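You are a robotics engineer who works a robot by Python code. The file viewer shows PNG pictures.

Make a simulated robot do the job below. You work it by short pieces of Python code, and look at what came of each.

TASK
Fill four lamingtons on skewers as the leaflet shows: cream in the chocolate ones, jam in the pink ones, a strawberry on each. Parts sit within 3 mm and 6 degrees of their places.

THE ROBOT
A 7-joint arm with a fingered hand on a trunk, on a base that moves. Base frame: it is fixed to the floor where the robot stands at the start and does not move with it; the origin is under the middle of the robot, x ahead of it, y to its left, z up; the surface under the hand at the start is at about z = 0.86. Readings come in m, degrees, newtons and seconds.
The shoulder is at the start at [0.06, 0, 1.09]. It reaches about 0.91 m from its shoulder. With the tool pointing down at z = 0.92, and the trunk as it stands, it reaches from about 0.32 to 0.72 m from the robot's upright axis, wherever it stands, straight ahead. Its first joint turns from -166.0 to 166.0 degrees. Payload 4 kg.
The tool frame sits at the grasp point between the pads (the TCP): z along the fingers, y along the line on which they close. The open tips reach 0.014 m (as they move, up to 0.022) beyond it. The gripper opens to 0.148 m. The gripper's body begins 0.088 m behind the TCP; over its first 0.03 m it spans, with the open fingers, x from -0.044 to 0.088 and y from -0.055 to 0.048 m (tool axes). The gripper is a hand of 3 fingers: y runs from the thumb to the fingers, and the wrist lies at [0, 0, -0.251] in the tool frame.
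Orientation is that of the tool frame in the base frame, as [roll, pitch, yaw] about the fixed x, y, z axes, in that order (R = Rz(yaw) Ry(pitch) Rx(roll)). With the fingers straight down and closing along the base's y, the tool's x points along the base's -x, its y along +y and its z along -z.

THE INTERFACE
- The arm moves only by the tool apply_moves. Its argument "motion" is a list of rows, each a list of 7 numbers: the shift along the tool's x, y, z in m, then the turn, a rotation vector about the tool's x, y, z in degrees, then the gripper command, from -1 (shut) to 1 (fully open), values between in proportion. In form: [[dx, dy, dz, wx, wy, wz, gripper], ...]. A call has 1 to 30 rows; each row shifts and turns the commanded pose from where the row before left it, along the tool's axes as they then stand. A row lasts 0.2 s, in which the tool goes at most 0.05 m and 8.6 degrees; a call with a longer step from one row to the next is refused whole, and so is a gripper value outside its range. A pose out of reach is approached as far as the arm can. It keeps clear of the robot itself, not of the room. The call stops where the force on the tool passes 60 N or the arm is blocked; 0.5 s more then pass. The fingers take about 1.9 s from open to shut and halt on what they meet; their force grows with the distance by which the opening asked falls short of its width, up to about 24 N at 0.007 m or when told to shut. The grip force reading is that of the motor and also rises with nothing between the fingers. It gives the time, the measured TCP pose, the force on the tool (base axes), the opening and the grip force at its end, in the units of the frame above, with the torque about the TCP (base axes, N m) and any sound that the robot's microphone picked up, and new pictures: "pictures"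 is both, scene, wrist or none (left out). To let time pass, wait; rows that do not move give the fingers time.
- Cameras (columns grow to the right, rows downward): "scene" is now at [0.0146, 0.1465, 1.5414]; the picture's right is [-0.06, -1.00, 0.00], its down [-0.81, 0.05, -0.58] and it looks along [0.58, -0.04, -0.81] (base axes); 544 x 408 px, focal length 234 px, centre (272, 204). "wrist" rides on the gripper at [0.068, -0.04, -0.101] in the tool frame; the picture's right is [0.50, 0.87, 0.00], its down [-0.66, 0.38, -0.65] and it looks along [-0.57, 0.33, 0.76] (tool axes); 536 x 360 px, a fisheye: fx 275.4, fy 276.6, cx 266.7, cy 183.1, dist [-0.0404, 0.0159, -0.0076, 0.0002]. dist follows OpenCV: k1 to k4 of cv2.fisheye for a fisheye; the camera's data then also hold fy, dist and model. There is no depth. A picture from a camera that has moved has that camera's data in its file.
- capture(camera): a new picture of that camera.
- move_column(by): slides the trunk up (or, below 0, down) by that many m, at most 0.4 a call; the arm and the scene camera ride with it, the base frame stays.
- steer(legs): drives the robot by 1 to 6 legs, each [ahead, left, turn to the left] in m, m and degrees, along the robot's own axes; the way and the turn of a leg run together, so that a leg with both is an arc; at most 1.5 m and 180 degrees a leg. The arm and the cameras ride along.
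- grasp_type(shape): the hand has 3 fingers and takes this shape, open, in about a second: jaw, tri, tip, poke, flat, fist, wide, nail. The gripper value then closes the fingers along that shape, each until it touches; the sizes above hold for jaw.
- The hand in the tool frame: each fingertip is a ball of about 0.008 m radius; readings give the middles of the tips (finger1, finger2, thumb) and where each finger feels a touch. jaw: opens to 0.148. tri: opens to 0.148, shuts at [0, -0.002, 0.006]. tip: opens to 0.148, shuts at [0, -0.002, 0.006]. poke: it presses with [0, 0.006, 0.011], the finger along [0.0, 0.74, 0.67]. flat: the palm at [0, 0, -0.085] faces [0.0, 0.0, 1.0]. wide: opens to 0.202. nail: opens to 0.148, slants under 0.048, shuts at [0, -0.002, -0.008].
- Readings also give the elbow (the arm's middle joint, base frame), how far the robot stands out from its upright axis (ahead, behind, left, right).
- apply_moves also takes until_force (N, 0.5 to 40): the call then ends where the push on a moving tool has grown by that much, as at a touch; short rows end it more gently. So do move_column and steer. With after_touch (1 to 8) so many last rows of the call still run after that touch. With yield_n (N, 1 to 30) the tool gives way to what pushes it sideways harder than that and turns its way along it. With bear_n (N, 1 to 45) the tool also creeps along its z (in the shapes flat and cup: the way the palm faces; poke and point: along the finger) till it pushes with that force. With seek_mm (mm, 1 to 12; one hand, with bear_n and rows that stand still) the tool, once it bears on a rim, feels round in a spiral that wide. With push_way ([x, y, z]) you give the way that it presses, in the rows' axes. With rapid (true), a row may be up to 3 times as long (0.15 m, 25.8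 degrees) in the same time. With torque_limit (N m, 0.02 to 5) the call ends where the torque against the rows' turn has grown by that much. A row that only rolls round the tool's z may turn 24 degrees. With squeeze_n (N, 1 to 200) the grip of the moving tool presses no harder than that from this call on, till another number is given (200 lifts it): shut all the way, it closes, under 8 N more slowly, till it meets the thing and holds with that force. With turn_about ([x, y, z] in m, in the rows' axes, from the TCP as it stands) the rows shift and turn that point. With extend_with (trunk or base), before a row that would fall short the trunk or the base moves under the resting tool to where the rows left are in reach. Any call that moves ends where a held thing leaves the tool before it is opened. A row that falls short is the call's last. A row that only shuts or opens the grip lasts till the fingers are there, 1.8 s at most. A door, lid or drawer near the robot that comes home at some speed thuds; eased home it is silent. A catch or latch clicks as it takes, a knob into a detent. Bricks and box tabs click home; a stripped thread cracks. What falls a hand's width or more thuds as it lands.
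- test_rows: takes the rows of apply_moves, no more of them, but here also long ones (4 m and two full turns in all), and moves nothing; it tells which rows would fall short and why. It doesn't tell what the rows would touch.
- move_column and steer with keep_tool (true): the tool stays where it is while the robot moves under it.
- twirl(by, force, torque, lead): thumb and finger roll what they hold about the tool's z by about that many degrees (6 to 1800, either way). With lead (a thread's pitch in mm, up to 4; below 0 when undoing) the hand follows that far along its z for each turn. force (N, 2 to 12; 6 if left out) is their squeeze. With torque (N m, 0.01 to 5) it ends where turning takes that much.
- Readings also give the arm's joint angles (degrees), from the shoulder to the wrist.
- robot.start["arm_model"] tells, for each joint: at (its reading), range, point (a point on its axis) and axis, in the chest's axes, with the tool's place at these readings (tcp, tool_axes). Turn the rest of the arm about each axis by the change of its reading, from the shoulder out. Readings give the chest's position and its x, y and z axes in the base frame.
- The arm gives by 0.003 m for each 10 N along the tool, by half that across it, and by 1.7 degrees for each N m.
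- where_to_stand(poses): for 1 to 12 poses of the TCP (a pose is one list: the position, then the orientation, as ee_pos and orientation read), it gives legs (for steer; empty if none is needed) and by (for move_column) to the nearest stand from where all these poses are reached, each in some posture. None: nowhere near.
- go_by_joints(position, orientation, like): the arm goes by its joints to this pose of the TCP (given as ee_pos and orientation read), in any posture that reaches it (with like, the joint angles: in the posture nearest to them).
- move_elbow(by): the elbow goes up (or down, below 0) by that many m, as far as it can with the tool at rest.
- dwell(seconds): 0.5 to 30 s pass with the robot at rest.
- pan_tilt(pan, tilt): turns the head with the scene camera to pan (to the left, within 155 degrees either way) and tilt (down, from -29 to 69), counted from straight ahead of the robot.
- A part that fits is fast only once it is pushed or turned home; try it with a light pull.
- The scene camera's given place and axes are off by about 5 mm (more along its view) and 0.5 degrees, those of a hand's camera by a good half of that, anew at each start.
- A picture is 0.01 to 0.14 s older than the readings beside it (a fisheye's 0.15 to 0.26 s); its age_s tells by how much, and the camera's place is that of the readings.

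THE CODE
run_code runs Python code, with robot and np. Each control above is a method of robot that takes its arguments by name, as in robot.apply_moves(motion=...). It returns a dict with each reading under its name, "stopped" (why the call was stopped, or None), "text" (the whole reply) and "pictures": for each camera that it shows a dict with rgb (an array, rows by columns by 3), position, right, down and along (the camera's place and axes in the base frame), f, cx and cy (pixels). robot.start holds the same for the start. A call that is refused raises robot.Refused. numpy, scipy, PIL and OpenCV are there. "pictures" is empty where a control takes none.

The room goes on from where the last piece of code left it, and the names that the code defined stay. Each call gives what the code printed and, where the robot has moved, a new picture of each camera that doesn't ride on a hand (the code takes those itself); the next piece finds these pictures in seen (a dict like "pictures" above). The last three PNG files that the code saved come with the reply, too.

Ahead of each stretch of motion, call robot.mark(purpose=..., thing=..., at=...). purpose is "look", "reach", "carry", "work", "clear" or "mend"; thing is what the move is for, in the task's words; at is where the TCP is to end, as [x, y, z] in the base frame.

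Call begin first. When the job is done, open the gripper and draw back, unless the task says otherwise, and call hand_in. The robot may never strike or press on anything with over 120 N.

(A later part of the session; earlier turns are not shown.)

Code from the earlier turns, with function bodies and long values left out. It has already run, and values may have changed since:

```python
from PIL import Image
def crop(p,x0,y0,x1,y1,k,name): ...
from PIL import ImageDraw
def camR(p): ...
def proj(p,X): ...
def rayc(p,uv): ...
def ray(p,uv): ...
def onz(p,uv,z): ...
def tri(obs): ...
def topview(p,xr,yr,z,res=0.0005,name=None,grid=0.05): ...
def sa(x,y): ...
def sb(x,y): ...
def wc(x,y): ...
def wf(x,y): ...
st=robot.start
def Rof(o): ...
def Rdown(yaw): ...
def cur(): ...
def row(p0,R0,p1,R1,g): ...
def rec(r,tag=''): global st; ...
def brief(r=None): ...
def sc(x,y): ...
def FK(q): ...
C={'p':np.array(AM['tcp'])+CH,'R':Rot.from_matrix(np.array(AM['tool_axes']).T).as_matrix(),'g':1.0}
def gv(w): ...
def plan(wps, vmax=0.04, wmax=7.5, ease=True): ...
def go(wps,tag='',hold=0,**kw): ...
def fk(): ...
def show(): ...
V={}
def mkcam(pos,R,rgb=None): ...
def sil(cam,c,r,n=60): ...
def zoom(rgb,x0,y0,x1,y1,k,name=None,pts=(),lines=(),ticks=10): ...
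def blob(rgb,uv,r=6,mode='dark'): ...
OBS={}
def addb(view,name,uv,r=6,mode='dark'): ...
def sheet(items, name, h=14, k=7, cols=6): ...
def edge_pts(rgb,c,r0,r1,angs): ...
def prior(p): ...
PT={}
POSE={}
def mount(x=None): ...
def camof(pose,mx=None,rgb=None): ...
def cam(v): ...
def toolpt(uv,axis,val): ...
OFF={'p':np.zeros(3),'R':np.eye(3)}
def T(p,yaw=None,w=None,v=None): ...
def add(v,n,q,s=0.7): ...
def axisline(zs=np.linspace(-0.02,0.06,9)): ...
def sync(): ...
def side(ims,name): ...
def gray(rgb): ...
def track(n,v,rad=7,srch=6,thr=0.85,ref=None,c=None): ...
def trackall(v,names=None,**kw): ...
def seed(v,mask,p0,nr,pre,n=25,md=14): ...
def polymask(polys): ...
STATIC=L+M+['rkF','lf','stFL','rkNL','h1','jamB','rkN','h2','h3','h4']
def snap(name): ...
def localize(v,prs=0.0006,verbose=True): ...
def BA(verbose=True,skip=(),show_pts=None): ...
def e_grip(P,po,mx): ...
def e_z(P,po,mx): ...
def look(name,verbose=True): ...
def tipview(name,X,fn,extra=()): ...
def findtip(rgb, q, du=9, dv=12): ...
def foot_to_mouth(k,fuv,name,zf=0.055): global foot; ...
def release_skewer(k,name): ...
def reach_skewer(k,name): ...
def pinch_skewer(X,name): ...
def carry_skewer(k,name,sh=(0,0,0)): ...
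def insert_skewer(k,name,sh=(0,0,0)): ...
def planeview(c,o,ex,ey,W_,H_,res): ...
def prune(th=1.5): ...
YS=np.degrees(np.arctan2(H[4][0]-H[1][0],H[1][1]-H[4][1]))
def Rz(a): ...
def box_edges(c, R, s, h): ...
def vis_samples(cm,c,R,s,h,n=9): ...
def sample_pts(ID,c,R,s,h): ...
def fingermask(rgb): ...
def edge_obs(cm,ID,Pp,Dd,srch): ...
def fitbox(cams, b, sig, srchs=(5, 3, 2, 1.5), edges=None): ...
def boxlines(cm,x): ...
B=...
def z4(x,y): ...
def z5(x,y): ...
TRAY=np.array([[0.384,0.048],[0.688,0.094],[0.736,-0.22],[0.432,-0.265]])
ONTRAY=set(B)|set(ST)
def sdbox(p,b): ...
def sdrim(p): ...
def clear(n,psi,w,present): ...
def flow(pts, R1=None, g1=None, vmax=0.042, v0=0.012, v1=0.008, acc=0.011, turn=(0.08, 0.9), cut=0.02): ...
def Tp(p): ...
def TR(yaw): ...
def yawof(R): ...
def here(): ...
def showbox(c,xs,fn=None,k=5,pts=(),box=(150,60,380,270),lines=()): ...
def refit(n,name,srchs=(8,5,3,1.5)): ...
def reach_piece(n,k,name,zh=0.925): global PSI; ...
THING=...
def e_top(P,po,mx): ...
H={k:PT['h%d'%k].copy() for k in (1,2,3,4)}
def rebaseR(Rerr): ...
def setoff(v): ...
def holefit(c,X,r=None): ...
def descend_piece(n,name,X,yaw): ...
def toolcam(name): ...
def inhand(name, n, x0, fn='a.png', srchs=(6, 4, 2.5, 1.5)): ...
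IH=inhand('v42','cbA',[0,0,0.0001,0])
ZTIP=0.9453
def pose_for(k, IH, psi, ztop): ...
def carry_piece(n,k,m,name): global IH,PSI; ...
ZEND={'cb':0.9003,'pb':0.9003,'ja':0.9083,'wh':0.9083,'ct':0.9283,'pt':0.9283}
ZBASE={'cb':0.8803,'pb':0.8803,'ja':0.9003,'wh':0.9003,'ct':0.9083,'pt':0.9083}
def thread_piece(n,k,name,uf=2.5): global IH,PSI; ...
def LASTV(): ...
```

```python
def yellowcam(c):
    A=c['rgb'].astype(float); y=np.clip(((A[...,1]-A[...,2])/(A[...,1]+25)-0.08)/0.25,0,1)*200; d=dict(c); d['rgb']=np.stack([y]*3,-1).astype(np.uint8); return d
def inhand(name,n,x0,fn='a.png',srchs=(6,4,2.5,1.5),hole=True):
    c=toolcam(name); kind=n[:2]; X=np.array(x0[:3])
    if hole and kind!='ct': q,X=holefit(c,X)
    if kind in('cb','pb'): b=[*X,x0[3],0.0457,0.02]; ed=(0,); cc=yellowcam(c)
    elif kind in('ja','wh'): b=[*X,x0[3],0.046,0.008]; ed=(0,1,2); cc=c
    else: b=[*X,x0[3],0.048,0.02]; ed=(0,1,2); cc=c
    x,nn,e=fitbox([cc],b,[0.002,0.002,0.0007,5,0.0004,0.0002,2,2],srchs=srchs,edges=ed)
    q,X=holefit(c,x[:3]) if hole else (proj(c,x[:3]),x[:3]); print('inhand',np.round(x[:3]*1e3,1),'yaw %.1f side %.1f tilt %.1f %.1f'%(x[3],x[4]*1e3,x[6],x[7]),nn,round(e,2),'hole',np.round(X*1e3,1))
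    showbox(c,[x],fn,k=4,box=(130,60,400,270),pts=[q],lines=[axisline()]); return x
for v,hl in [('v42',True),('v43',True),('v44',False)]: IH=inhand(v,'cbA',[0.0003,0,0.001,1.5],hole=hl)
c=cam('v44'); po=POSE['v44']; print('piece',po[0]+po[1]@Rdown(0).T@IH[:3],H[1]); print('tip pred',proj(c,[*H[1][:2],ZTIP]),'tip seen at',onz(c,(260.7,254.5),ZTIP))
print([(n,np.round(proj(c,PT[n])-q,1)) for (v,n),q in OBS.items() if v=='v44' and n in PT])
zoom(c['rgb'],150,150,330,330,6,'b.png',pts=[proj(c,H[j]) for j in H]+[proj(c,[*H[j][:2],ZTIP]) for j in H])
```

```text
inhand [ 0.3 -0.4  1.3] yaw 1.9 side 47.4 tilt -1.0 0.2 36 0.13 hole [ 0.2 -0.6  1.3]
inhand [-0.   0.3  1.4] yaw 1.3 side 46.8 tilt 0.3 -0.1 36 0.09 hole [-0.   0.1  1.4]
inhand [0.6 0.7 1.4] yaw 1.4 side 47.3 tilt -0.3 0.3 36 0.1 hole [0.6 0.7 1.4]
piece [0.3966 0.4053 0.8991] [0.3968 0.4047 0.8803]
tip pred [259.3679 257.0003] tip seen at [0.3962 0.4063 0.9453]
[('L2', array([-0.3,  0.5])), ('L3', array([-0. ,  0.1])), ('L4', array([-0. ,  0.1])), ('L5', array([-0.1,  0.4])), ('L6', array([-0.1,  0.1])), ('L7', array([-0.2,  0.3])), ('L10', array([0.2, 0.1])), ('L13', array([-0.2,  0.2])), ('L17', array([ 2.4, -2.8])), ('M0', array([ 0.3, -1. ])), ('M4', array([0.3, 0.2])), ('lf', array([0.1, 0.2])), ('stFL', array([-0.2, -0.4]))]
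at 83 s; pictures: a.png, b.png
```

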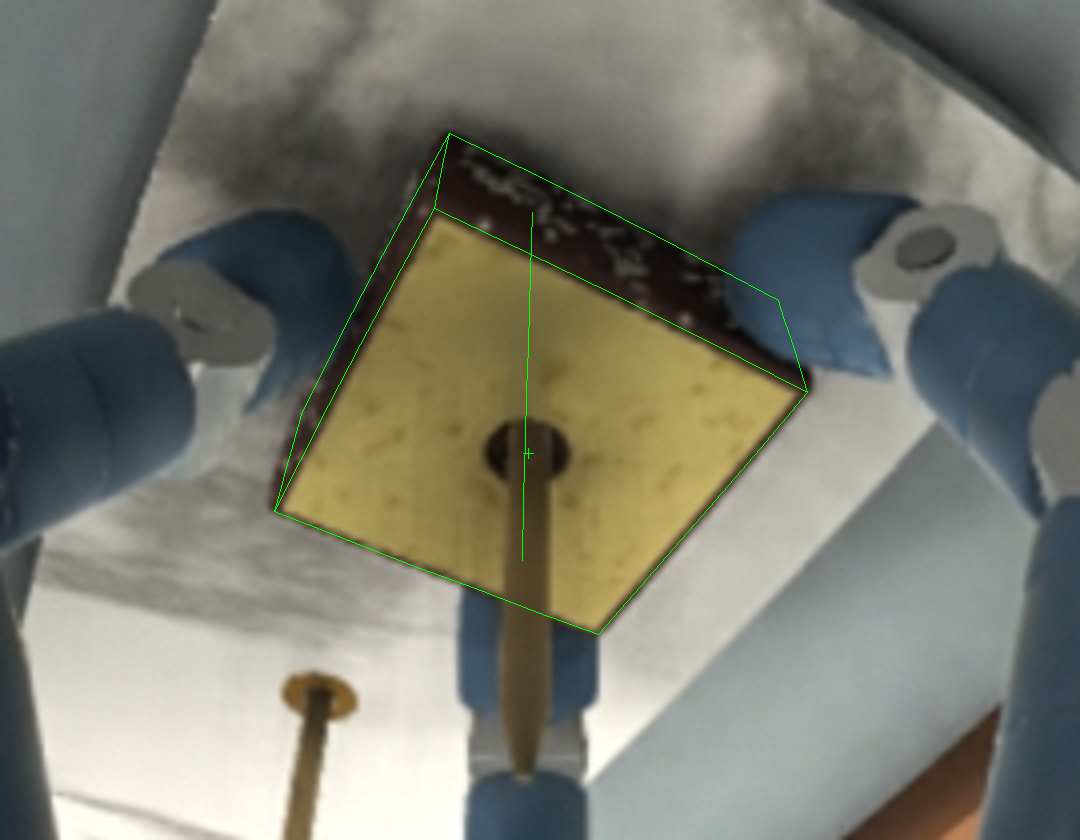

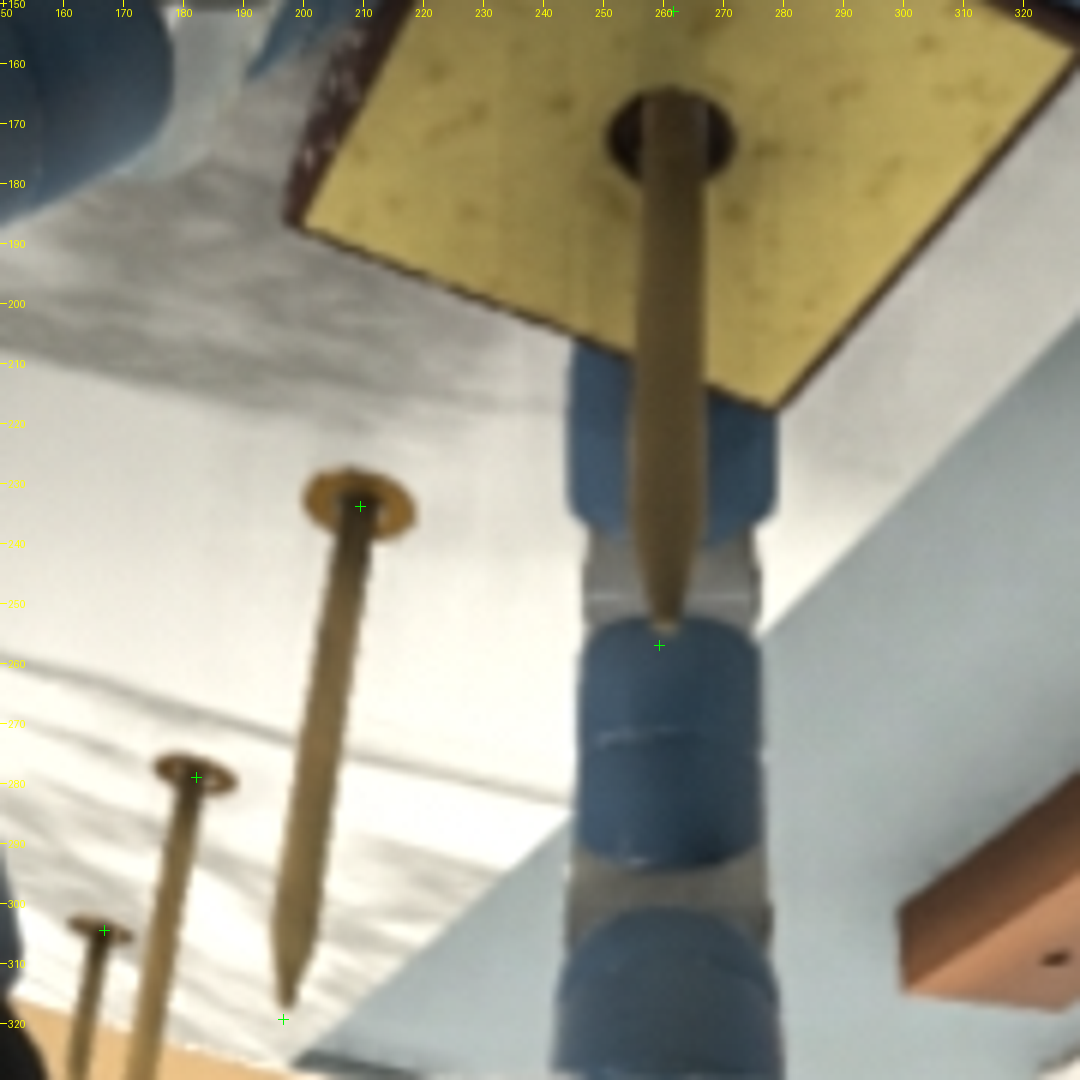

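```python
STATIC.remove('L17')
for k in [k for k in OBS if k[1]=='L17']: del OBS[k]
ZTIP=0.9448; PLACED={}
def fitplaced(n,k,name,srchs=(5,3,1.5)):
    c=cam(name); kind=n[:2]; zt=ZBASE[kind]+B[n][5]-0.0005
    cc,s_,ed=(yellowcam(c),0.047,(0,)) if kind in('cb','pb') else (c,B[n][4],(0,) if kind in('ja','wh') else (0,1,2))
    x,nn,e=fitbox([cc],[H[k][0],H[k][1],zt,YS,s_,B[n][5]],[0.003,0.003,0.0004,5,0.0007,0.0002],srchs=srchs,edges=ed)
    print('PLACED',n,k,'err mm',np.round((x[:2]-H[k][:2])*1e3,1),'z',round(x[2],4),'yaw err %.1f side %.1f'%(x[3]-YS,x[4]*1e3),nn,round(e,2)); PLACED[n]=x; return x
def release_piece(n,k,name,w=0.066,fn='a.png'):
    robot.mark(purpose='clear',thing=THING[n[:2]],at=[H[k][0],H[k][1],0.972]); ONTRAY.discard(n)
    p0=C['p'].copy(); top=np.array([p0[0],p0[1],0.972-OFF['p'][2]])
    go([(p0,None,gv(w))]+flow([top],None,gv(w),vmax=0.025,v0=0.005,v1=0.012,acc=0.009))
    c=look(name); x=fitplaced(n,k,name); showbox(c,[x],fn,k=4,box=(130,20,400,230),pts=[proj(c,[*H[k][:2],ZTIP])])
release_piece('cbA',1,'v45')
```

```text
t 85.7 cmd [0.3966 0.405  0.9684] ee [0.3961, 0.4035, 0.9736] fk [0.3961 0.4037 0.9739] ori [180.0, -0.1, 97.9] F [-1.2, -0.4, -0.3] w 0.0663 gf 0.2 trunk -0.525
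    {"joints allow a turn about the tool's z of": [170.0, -260.0]}
v45 pose [0.3957 0.4049 0.9727] d [-0.02  0.72 -0.89] [ 0.05 -0.05 -0.02] n 9 rms 0.4
off [-0.9 -0.2  4.3] [ 0.16 -0.01 -0.14]
PLACED cbA 1 err mm [-0.5  0.9] z 0.8998 yaw err -0.4 side 47.7 36 0.1
at 86 s; pictures: scene, a.png
```

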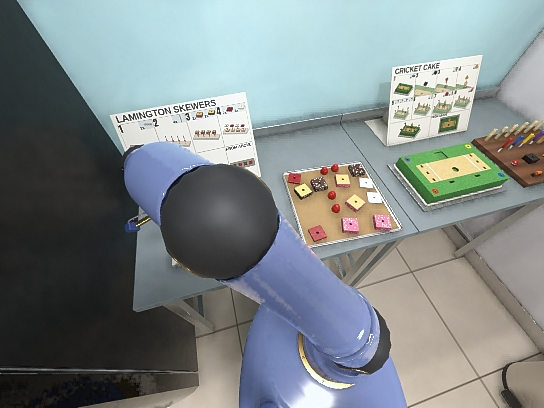

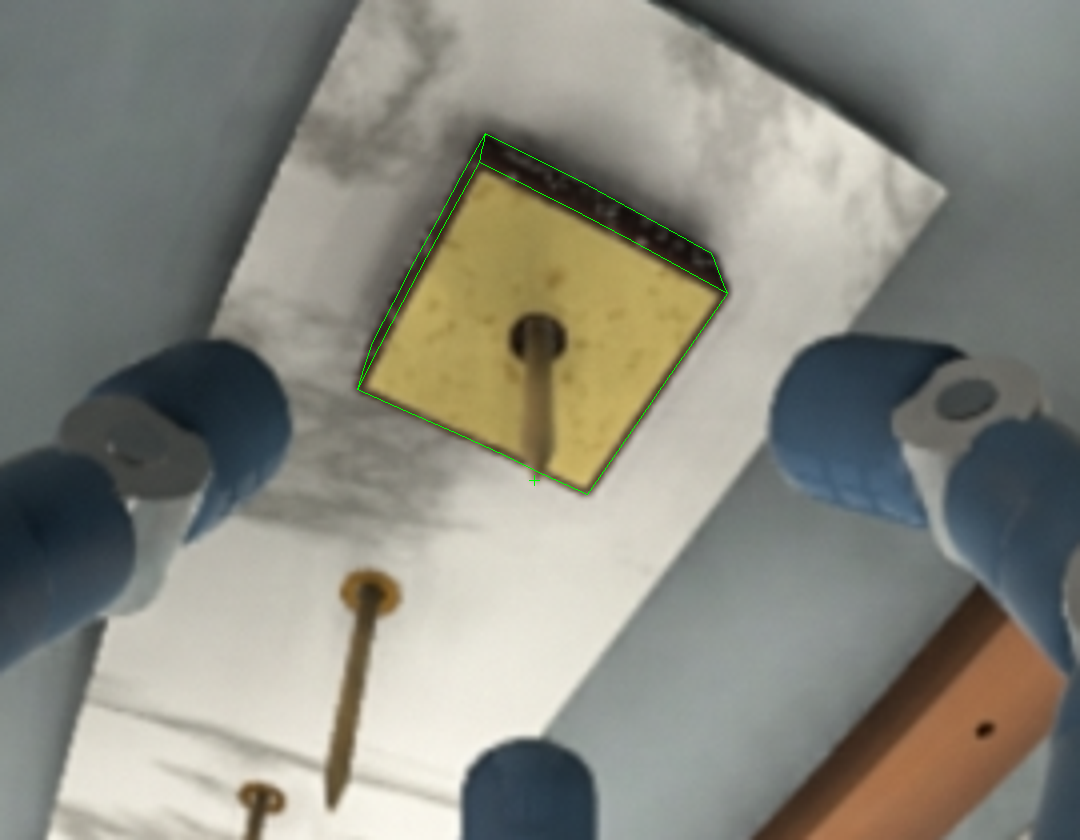

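```python
def refit(n,name,srchs=(5,3,1.5)):
    c=cam(name); b=B[n].copy(); kind=n[:2]; X=b[:3]
    if kind!='ct': q,X=holefit(c,b[:3])
    cc,s_,ed=(yellowcam(c),0.0465,(0,)) if kind in('cb','pb') else (c,b[4],(0,1,2))
    x,nn,e=fitbox([cc],[*X,b[3],s_,b[5]],[0.002,0.002,0.0002,4,0.0007,0.0003],srchs=srchs,edges=ed)
    print(n,'fit',x[:6],nn,round(e,2),'hole',X,'shift mm',np.round((x[:2]-b[:2])*1e3,1)); return x
def grip_piece(n,name,x,k,sq=6):
    global IH
    c,X2=descend_piece(n,name,x[:3],x[3]); po=POSE[name]; e=Rdown(0)@po[1].T@(X2-po[0])
    if np.linalg.norm(e[:2])>0.0028 or st['stopped'] or abs(st['ft_force'][2])>2.5:
        showbox(c,[np.r_[X2,x[3:6]]],'a.png',k=3,box=(100,50,420,300),pts=[proj(c,X2)],lines=[axisline()]); return False
    go([(C['p'],None,-1)],hold=2,squeeze_n=sq)
    snap(name+'g'); IH=inhand(name+'g',n,[0,0,e[2]+0.0005,-30*k+90*round(k/3)]); return len(st.get('touch',[]))==3
x=reach_piece('pbA',-3,'v46'); Image.open('a.png').save('c.png')
if np.linalg.norm(x[:2]-B['pbA'][:2])<0.003: print(grip_piece('pbA','v47',x,-3))
```

```text
t 89.7 cmd [ 0.5354 -0.1407  0.9207] ee [0.5344, -0.1413, 0.9246] fk [ 0.5356 -0.1419  0.9237] ori [179.8, -0.2, 128.5] F [-0.3, 0.4, 0.9] w 0.0663 gf 0.0 trunk -0.525
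    {"joints allow a turn about the tool's z of": [280.0, -160.0]}
v46 pose [ 0.5357 -0.1413  0.9249] d [0.65 0.04 1.04] [ 0.04 -0.03 -0.03] n 1 rms 0.47
off [ 0.3 -0.6  4.2] [ 0.27 -0.08 -0.01]
pbA fit [ 0.5343 -0.1407  0.8811 37.9389  0.0449  0.02  ] 36 0.06 hole [ 0.5339 -0.1405  0.8811] shift mm [-0.3  0.2]
t 90.8 cmd [ 0.534  -0.1401  0.8768] ee [0.5342, -0.141, 0.8801] fk [ 0.5344 -0.1415  0.8813] ori [179.8, -0.1, 128.3] F [-0.1, -0.1, 0.0] w 0.0663 gf 0.1 trunk -0.525
    {"joints allow a turn about the tool's z of": [280.0, -160.0]}
v47 pose [ 0.5341 -0.1409  0.8805] d [0. 0. 0.] [0. 0. 0.] n 0 rms None
off [ 0.1 -0.8  3.7] [ 0.19 -0.15  0.31]
hole [260.7112 170.5349] [ 0.5341 -0.141   0.8811] in tool [-0.     -0.     -0.0006]
t 92.2 cmd [ 0.534  -0.1401  0.8768] ee [0.5342, -0.1408, 0.8802] fk [ 0.5336 -0.1413  0.8809] ori [179.8, -0.1, 128.3] F [-0.5, -0.2, 0.8] w 0.0519 gf 6.0 trunk -0.525
    {'mean force': [-0.09, -0.13, -0.1], 'touch': [[0.0246, 0.0173, 0.005], [-0.026, 0.0178, 0.0061], [-0.0004, -0.0237, 0.0049]], "joints allow a turn about the tool's z of": [280.0, -160.0]}
inhand [0.7 1.8 1. ] yaw -0.2 side 45.6 tilt -0.4 0.0 36 0.05 hole [0.3 1.6 1. ]
True
at 92 s; pictures: scene, c.png, a.png
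```

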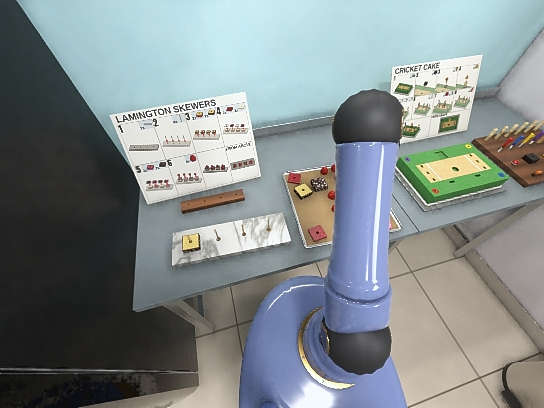

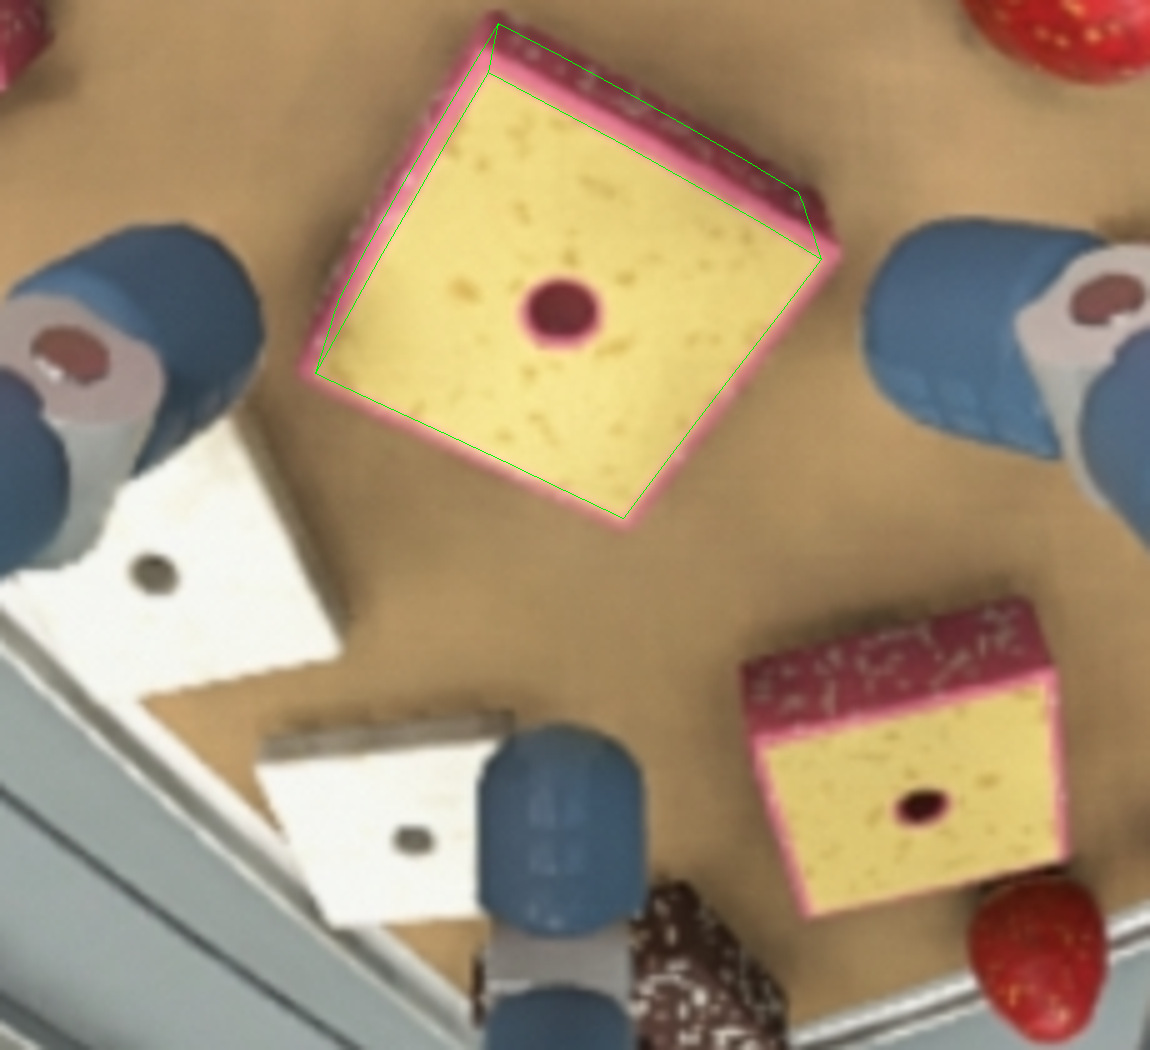

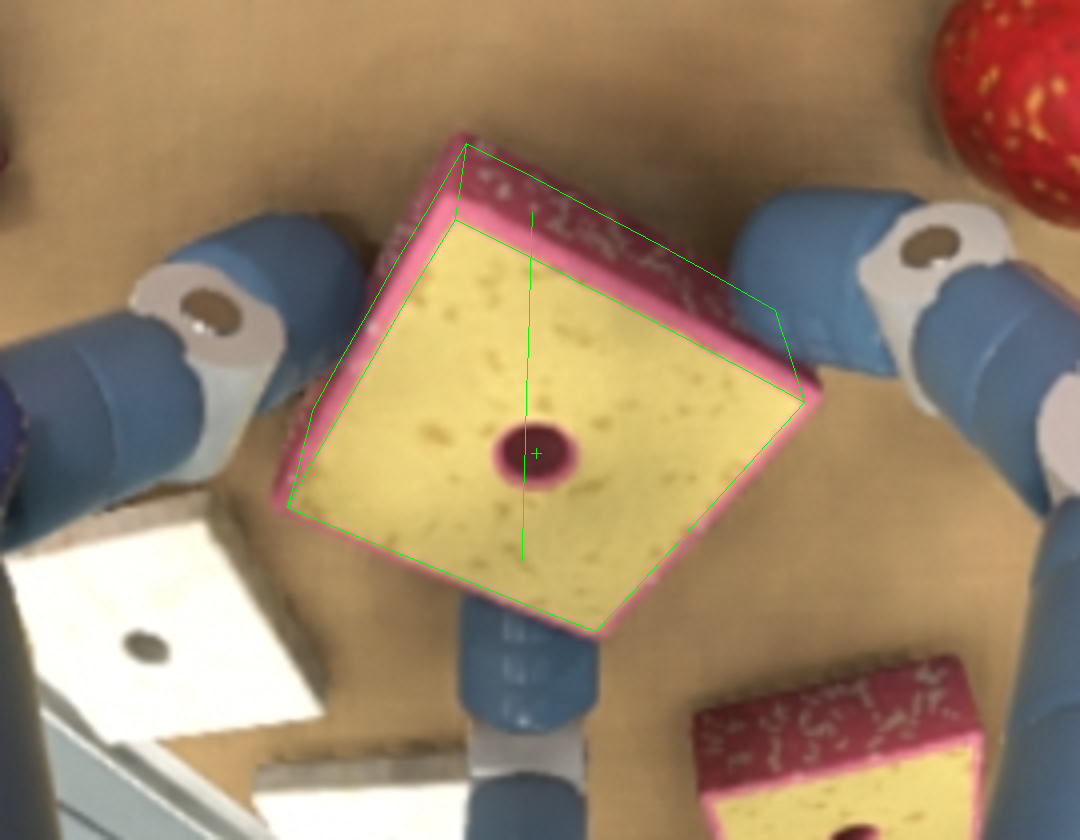

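```python
def inhand_w(name,n,hole): 
    return inhand(name,n,IH[:4],hole=hole)
def thread_piece(n,k,name,uf=2.5):
    global PSI,IH
    h=B[n][5]; zt=ZBASE[n[:2]]+h; robot.mark(purpose='carry',thing=THING[n[:2]],at=list(pose_for(k,IH,PSI,zt)))
    m=round((PSI+IH[3]-YS)/90); dy=(YS+90*m-IH[3])-yawof(POSE[LASTV()][1]); dy=dy if abs(dy)>0.8 else 0; PSI+=dy
    t=Tp(pose_for(k,IH,PSI,zt)); R1=Rz(dy)@C['R']; z0=C['p'][2]
    r=go([([t[0],t[1],z0-0.002],R1,None,0.005),([t[0],t[1],t[2]+0.003],None,None,0.005),(t+[0,0,-0.006],None,None,0.002)],until_force=uf)
    if r['stopped']: C['p'][2]=fk()[0][2]-OFF['p'][2]-0.0008
    c=look(name); IH=inhand(name,n,IH[:4],hole=False,fn='b.png'); po=POSE[name]; X=po[0]+po[1]@Rdown(0).T@IH[:3]
    err=(X-H[k])[:2]; ye=(yawof(po[1])+IH[3]-YS+45)%90-45; print('piece top at',X,'want z',zt,'err mm',np.round(err*1e3,1),'yaw err %.1f'%ye)
    return bool(r['stopped']) and abs(X[2]-zt+0.0005)<0.002 and np.linalg.norm(err)<0.0017 and abs(ye)<2.5
def place_piece(n,k,m,i):
    carry_piece(n,k,m,'v%d'%i); Image.open('a.png').save('c.png')
    po=POSE['v%d'%i]; X=po[0]+po[1]@Rdown(0).T@IH[:3]
    if st['stopped'] or np.linalg.norm((X-H[k])[:2])>0.004 or max(abs(IH[6]),abs(IH[7]))>3: print('HALT at hover'); return False
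    if not thread_piece(n,k,'v%d'%(i+1)): print('HALT at thread'); return False
    release_piece(n,k,'v%d'%(i+2)); return True
place_piece('pbA',2,-1,48)
```

```text
t 96.4 cmd [0.4085 0.3273 0.9651] ee [0.4073, 0.3261, 0.97] fk [0.4072 0.3255 0.9696] ori [180.0, 0.0, 100.2] F [0.7, -0.5, -0.7] w 0.051 gf 6.0 trunk -0.525
    {'touch': [[0.0252, 0.0188, 0.0067], [-0.0259, 0.0179, 0.0055], [0.0005, -0.0237, 0.0056]], "joints allow a turn about the tool's z of": [190.0, -210.0]}
v48 pose [0.4068 0.3264 0.9698] d [ 0.07  0.25 -0.14] [-0.01  0.01  0.03] n 12 rms 0.15
off [-1.7 -0.8  4.7] [0.  0.  0.1]
inhand [0.5 3.2 1. ] yaw -0.1 side 45.6 tilt -0.9 -0.3 36 0.05 hole [0.3 2.7 1. ]
piece over [0.4101 0.3265 0.9708] err mm [-0.4  0.4] yaw err 0.3
t 100.7 cmd [0.4089 0.3269 0.8886] ee [0.4071, 0.3255, 0.8976] fk [0.4085 0.3252 0.8984] ori [179.9, -0.1, 100.2] F [-0.1, -0.2, 0.2] w 0.051 gf 5.6 trunk -0.526
    {'stopped': "stopped in row 19: the force on the tool changed by as much as was asked; the commanded pose now lies on the row's line, as far along as the tool got", 'touch': [[0.0246, 0.0185, 0.0053], [-0.0249, 0.0187, 0.0063], [-0.0003, -0.0216, 0.005]], "joints allow a turn about the tool's z of": [190.0, -260.0], 'stopped in row 19': "the force on the tool changed by as much as was asked; the commanded pose now lies on the row's line, as far along as the tool got"}
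v49 pose [0.4073 0.3262 0.8975] d [-0.25  0.69 -0.38] [ 0.03 -0.01  0.  ] n 11 rms 0.16
off [-1.6 -0.7  4.6] [ 0.1  -0.12  0.07]
inhand [0.9 3.3 1.1] yaw -0.5 side 45.7 tilt -0.4 0.1 35 0.05 hole [0.9 3.3 1.1]
piece top at [0.4107 0.3259 0.8986] want z 0.9003 err mm [ 0.2 -0.2] yaw err -0.2
t 103.2 cmd [0.4089 0.3269 0.9674] ee [0.4071, 0.3259, 0.9728] fk [0.4076 0.3248 0.9731] ori [180.0, -0.1, 100.2] F [-0.2, -0.9, 0.4] w 0.0672 gf 0.1 trunk -0.526
    {"joints allow a turn about the tool's z of": [190.0, -210.0]}
v50 pose [0.4074 0.326  0.9728] d [-0.01  0.59 -0.2 ] [ 0.03 -0.03 -0.02] n 12 rms 0.19
off [-1.5 -0.9  5.4] [ 0.12 -0.01 -0.  ]
PLACED pbA 2 err mm [0.4 0.6] z 0.8998 yaw err -0.3 side 45.3 36 0.04
at 103 s; pictures: scene, c.png, b.png, a.png
```

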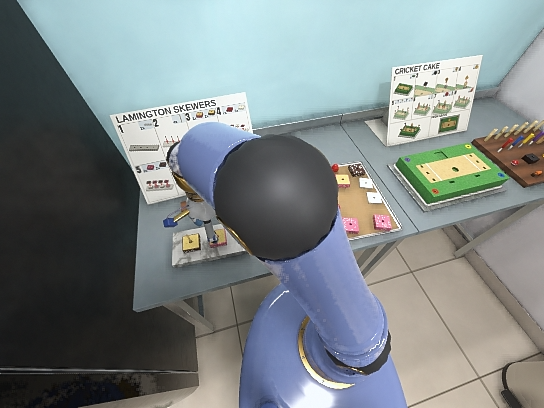

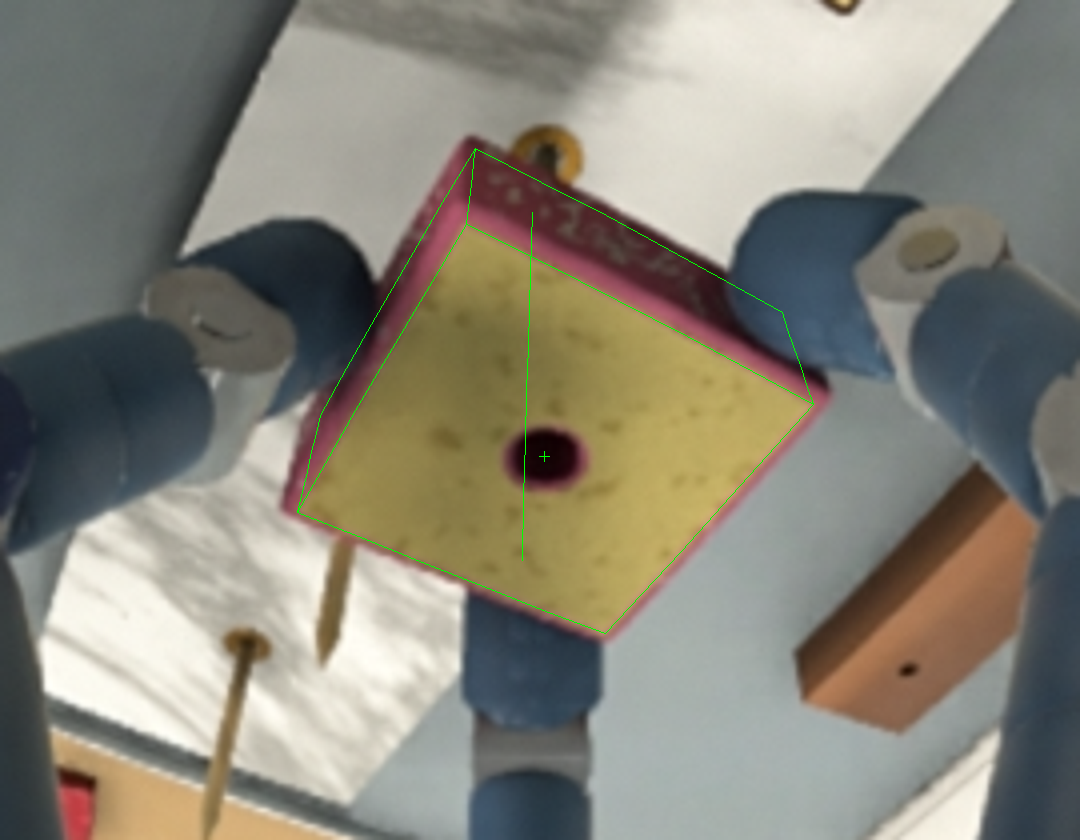

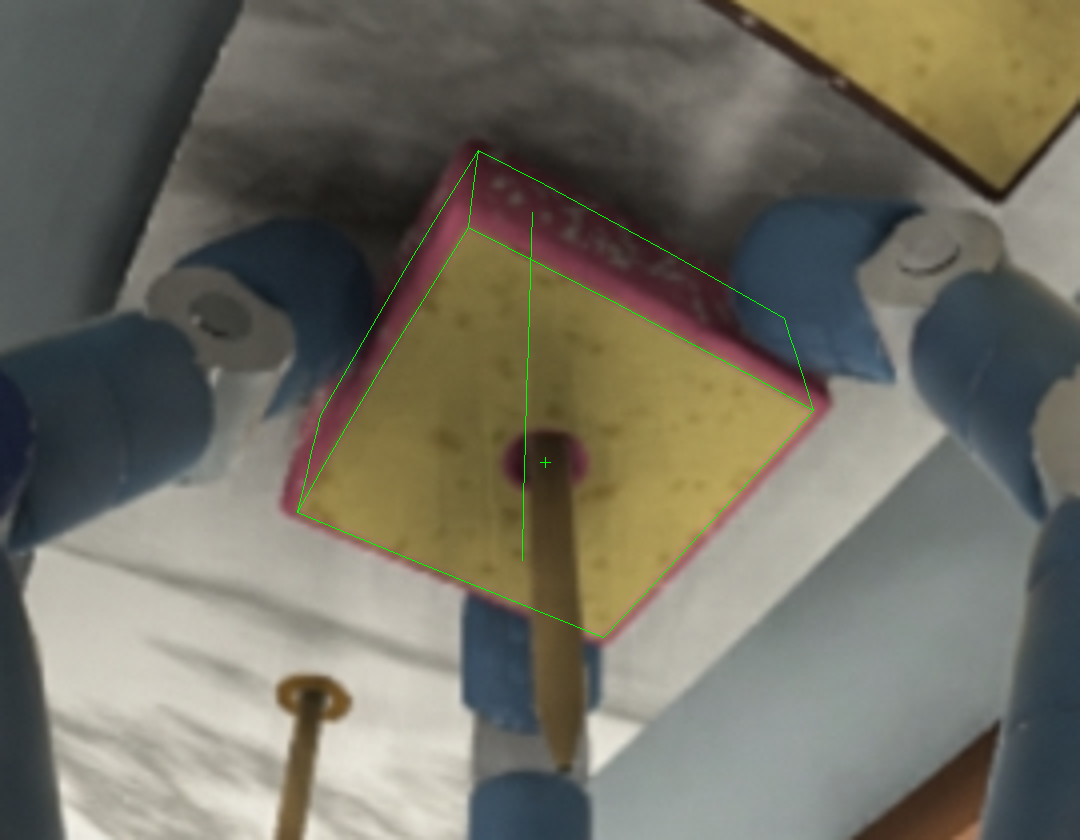

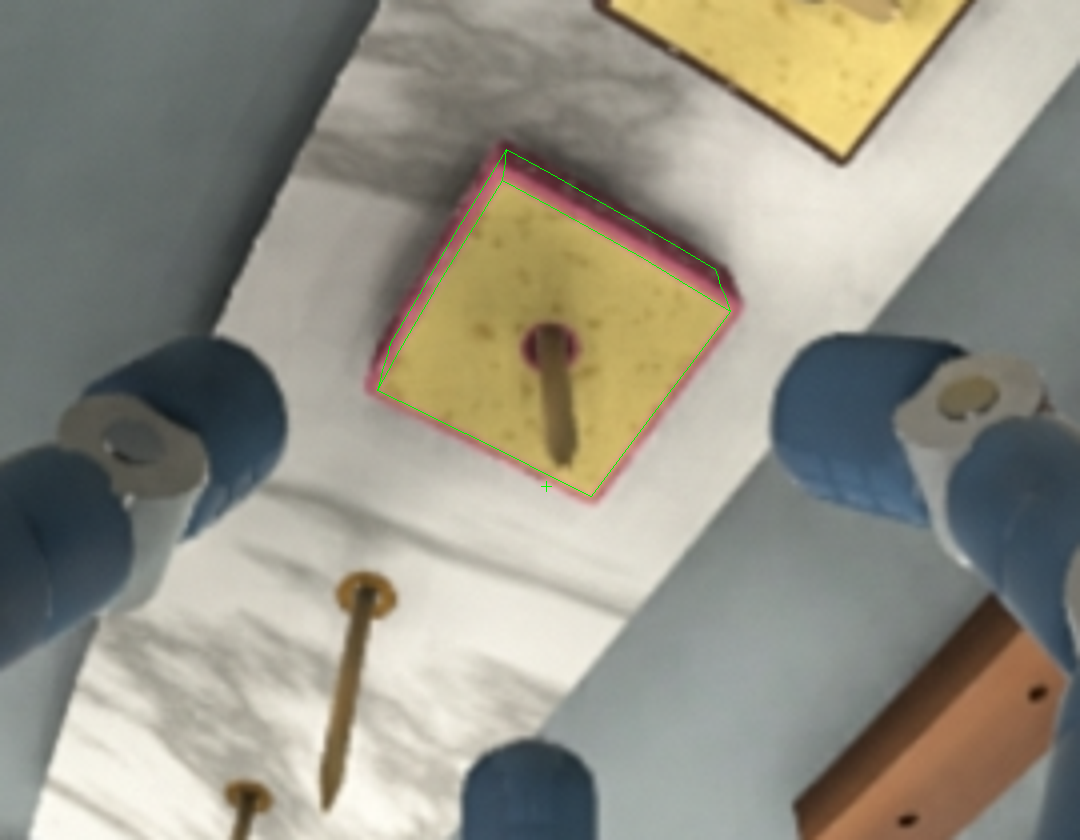

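```python
TIP={1:onz(cam('v45'),(264.5,138.3),ZTIP),2:onz(cam('v50'),(271.0,135.5),ZTIP),3:onz(cam('v50'),(211.7,220.8),ZTIP),4:np.array([*H[4][:2],ZTIP])}
print({k:np.round((TIP[k]-H[k])[:2]*1e3,1) for k in TIP})
def strip(views,a,b,s0,s1,z=0.8625,res=0.0001,L=0.012):
    t=np.append((b-a)/np.linalg.norm(b-a),0); nrm=np.array([-t[1],t[0],0]); ims=[]
    for v,s in views:
        c=cam(v); o=np.append(a,z)+t*s+nrm*s0; im=planeview(c,o,nrm,t,s1-s0,L,res); d=ImageDraw.Draw(im)
        w=c['position']-np.append(a,z); d.text((2,2),'%s slope %.2f'%(v,(w@nrm)/w[2]),fill=(255,0,0))
        for m in np.arange(np.ceil(s0*500)/500,s1,0.002): u=(m-s0)/res; d.line([(u,im.height-8),(u,im.height)],fill=(0,255,0)); 
        for m in np.arange(np.ceil(s0*100)/100,s1,0.01): d.text(((m-s0)/res-4,im.height-20),'%d'%round(m*1e3),fill=(0,0,255))
        ims.append(im)
    im=Image.new('RGB',(ims[0].width,sum(i.height for i in ims))); y=0
    for i in ims: im.paste(i,(0,y)); y+=i.height
    return im
side([strip([('v0',0.12),('v40',0.12),('v41',0.11),('v2',0.12),('v13',0.12),('v3',0.27),('v4',0.285)],TRAY[0],TRAY[1],-0.02,0.03),
strip([('v0',0.27),('v46',0.24),('v47',0.245),('v40',0.2),('v46',0.1),('v47',0.1)],TRAY[2],TRAY[3],-0.02,0.03)],'a.png')
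crop(V['v47'],0,0,536,360,2,'b.png')
```

```text
{1: array([0.1, 1.2]), 2: array([-0.3,  4.6]), 3: array([-0.2,  1.9]), 4: array([0., 0.])}
at 103 s; pictures: a.png, b.png
```

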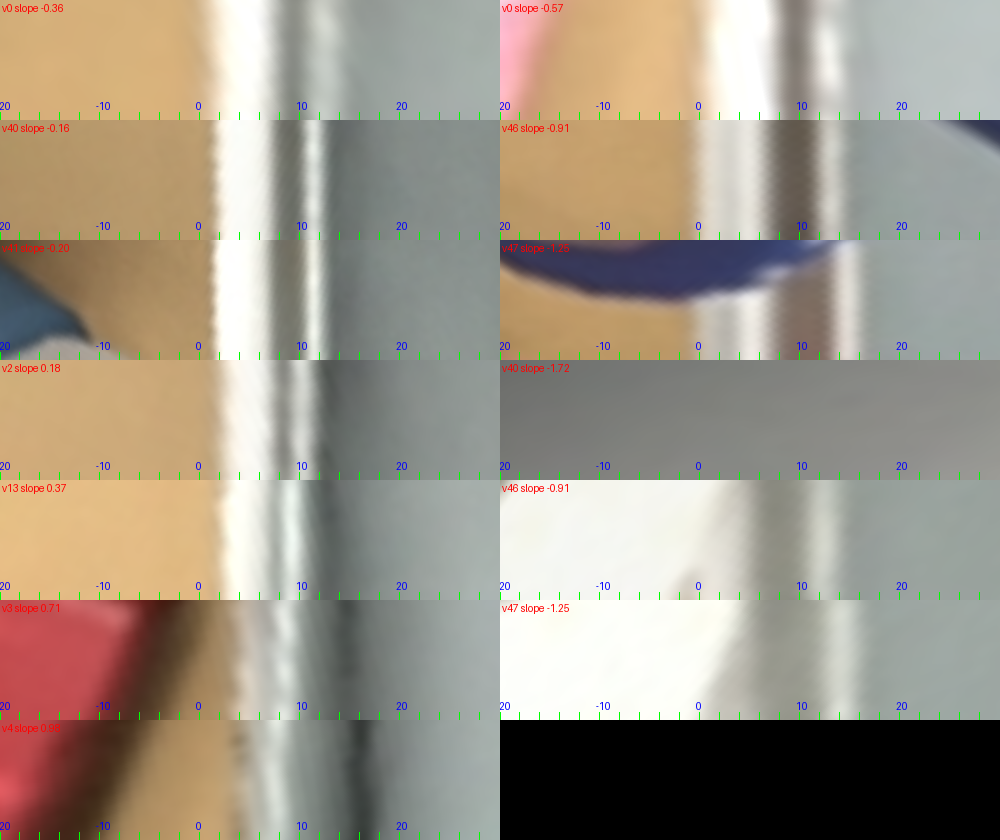

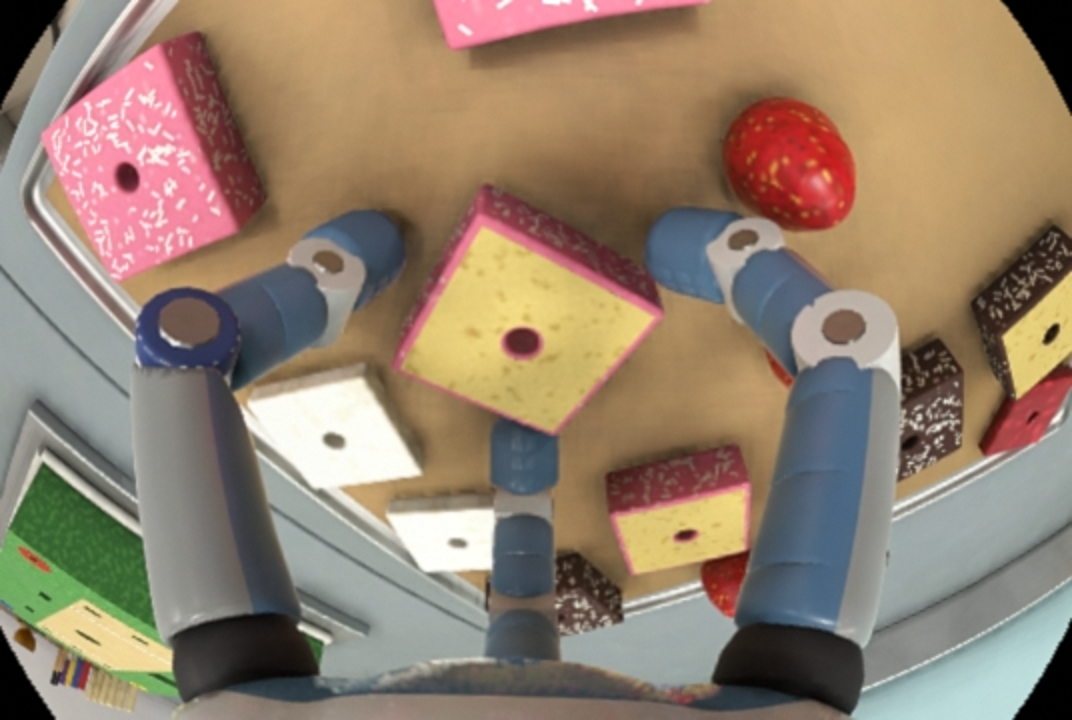

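```python
B['cbB'][3]=27.6
x=reach_piece('cbB',-3,'v51'); Image.open('a.png').save('c.png')
if np.linalg.norm(x[:2]-B['cbB'][:2])<0.003: print(grip_piece('cbB','v52',x,-3))
```

```text
t 106.0 cmd [0.5975 0.0372 0.9196] ee [0.595, 0.0368, 0.9242] fk [0.5956 0.0356 0.9255] ori [-179.8, 0.1, 117.4] F [-0.5, 0.6, -0.2] w 0.0672 gf 0.2 trunk -0.526
    {"joints allow a turn about the tool's z of": [250.0, -190.0]}
v51 pose [0.5962 0.0371 0.9256] d [0.78 0.67 0.68] [ 0.02 -0.02 -0.  ] n 2 rms 0.18
off [-1.3 -0.1  6. ] [-0.11  0.19 -0.15]
cbB fit [ 0.5957  0.0361  0.8812 27.4955  0.0481  0.02  ] 36 0.09 hole [0.5954 0.0362 0.8811] shift mm [-0.3 -0.2]
t 107.2 cmd [0.597  0.0362 0.875 ] ee [0.5949, 0.0352, 0.8797] fk [0.5963 0.0367 0.8809] ori [-179.8, 0.1, 117.4] F [-0.1, 0.2, -0.2] w 0.0672 gf 0.0 trunk -0.526
    {"joints allow a turn about the tool's z of": [250.0, -190.0]}
v52 pose [0.5957 0.0372 0.8803] d [ 0.11  0.77 -0.01] [-0.    0.    0.01] n 2 rms 0.13
off [-1.3  1.   5.3] [-0.07  0.14 -0.04]
hole [258.8726 171.689 ] [0.5957 0.0361 0.8811] in tool [-0.0009 -0.0005 -0.0008]
t 108.8 cmd [0.597  0.0362 0.875 ] ee [0.595, 0.0351, 0.8799] fk [0.5967 0.0366 0.8809] ori [-179.8, 0.1, 117.4] F [-0.1, 0.5, 0.3] w 0.053 gf 6.4 trunk -0.526
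    {'mean force': [-0.04, -0.15, 0.06], 'touch': [[0.025, 0.0164, 0.0058], [-0.0247, 0.0165, 0.0061], [-0.0002, -0.0255, 0.0046]], "joints allow a turn about the tool's z of": [250.0, -190.0]}
inhand [1.  0.3 1.6] yaw -0.1 side 48.2 tilt -1.1 0.2 36 0.18 hole [ 0.8 -0.1  1.6]
True
at 109 s; pictures: scene, c.png, a.png
```

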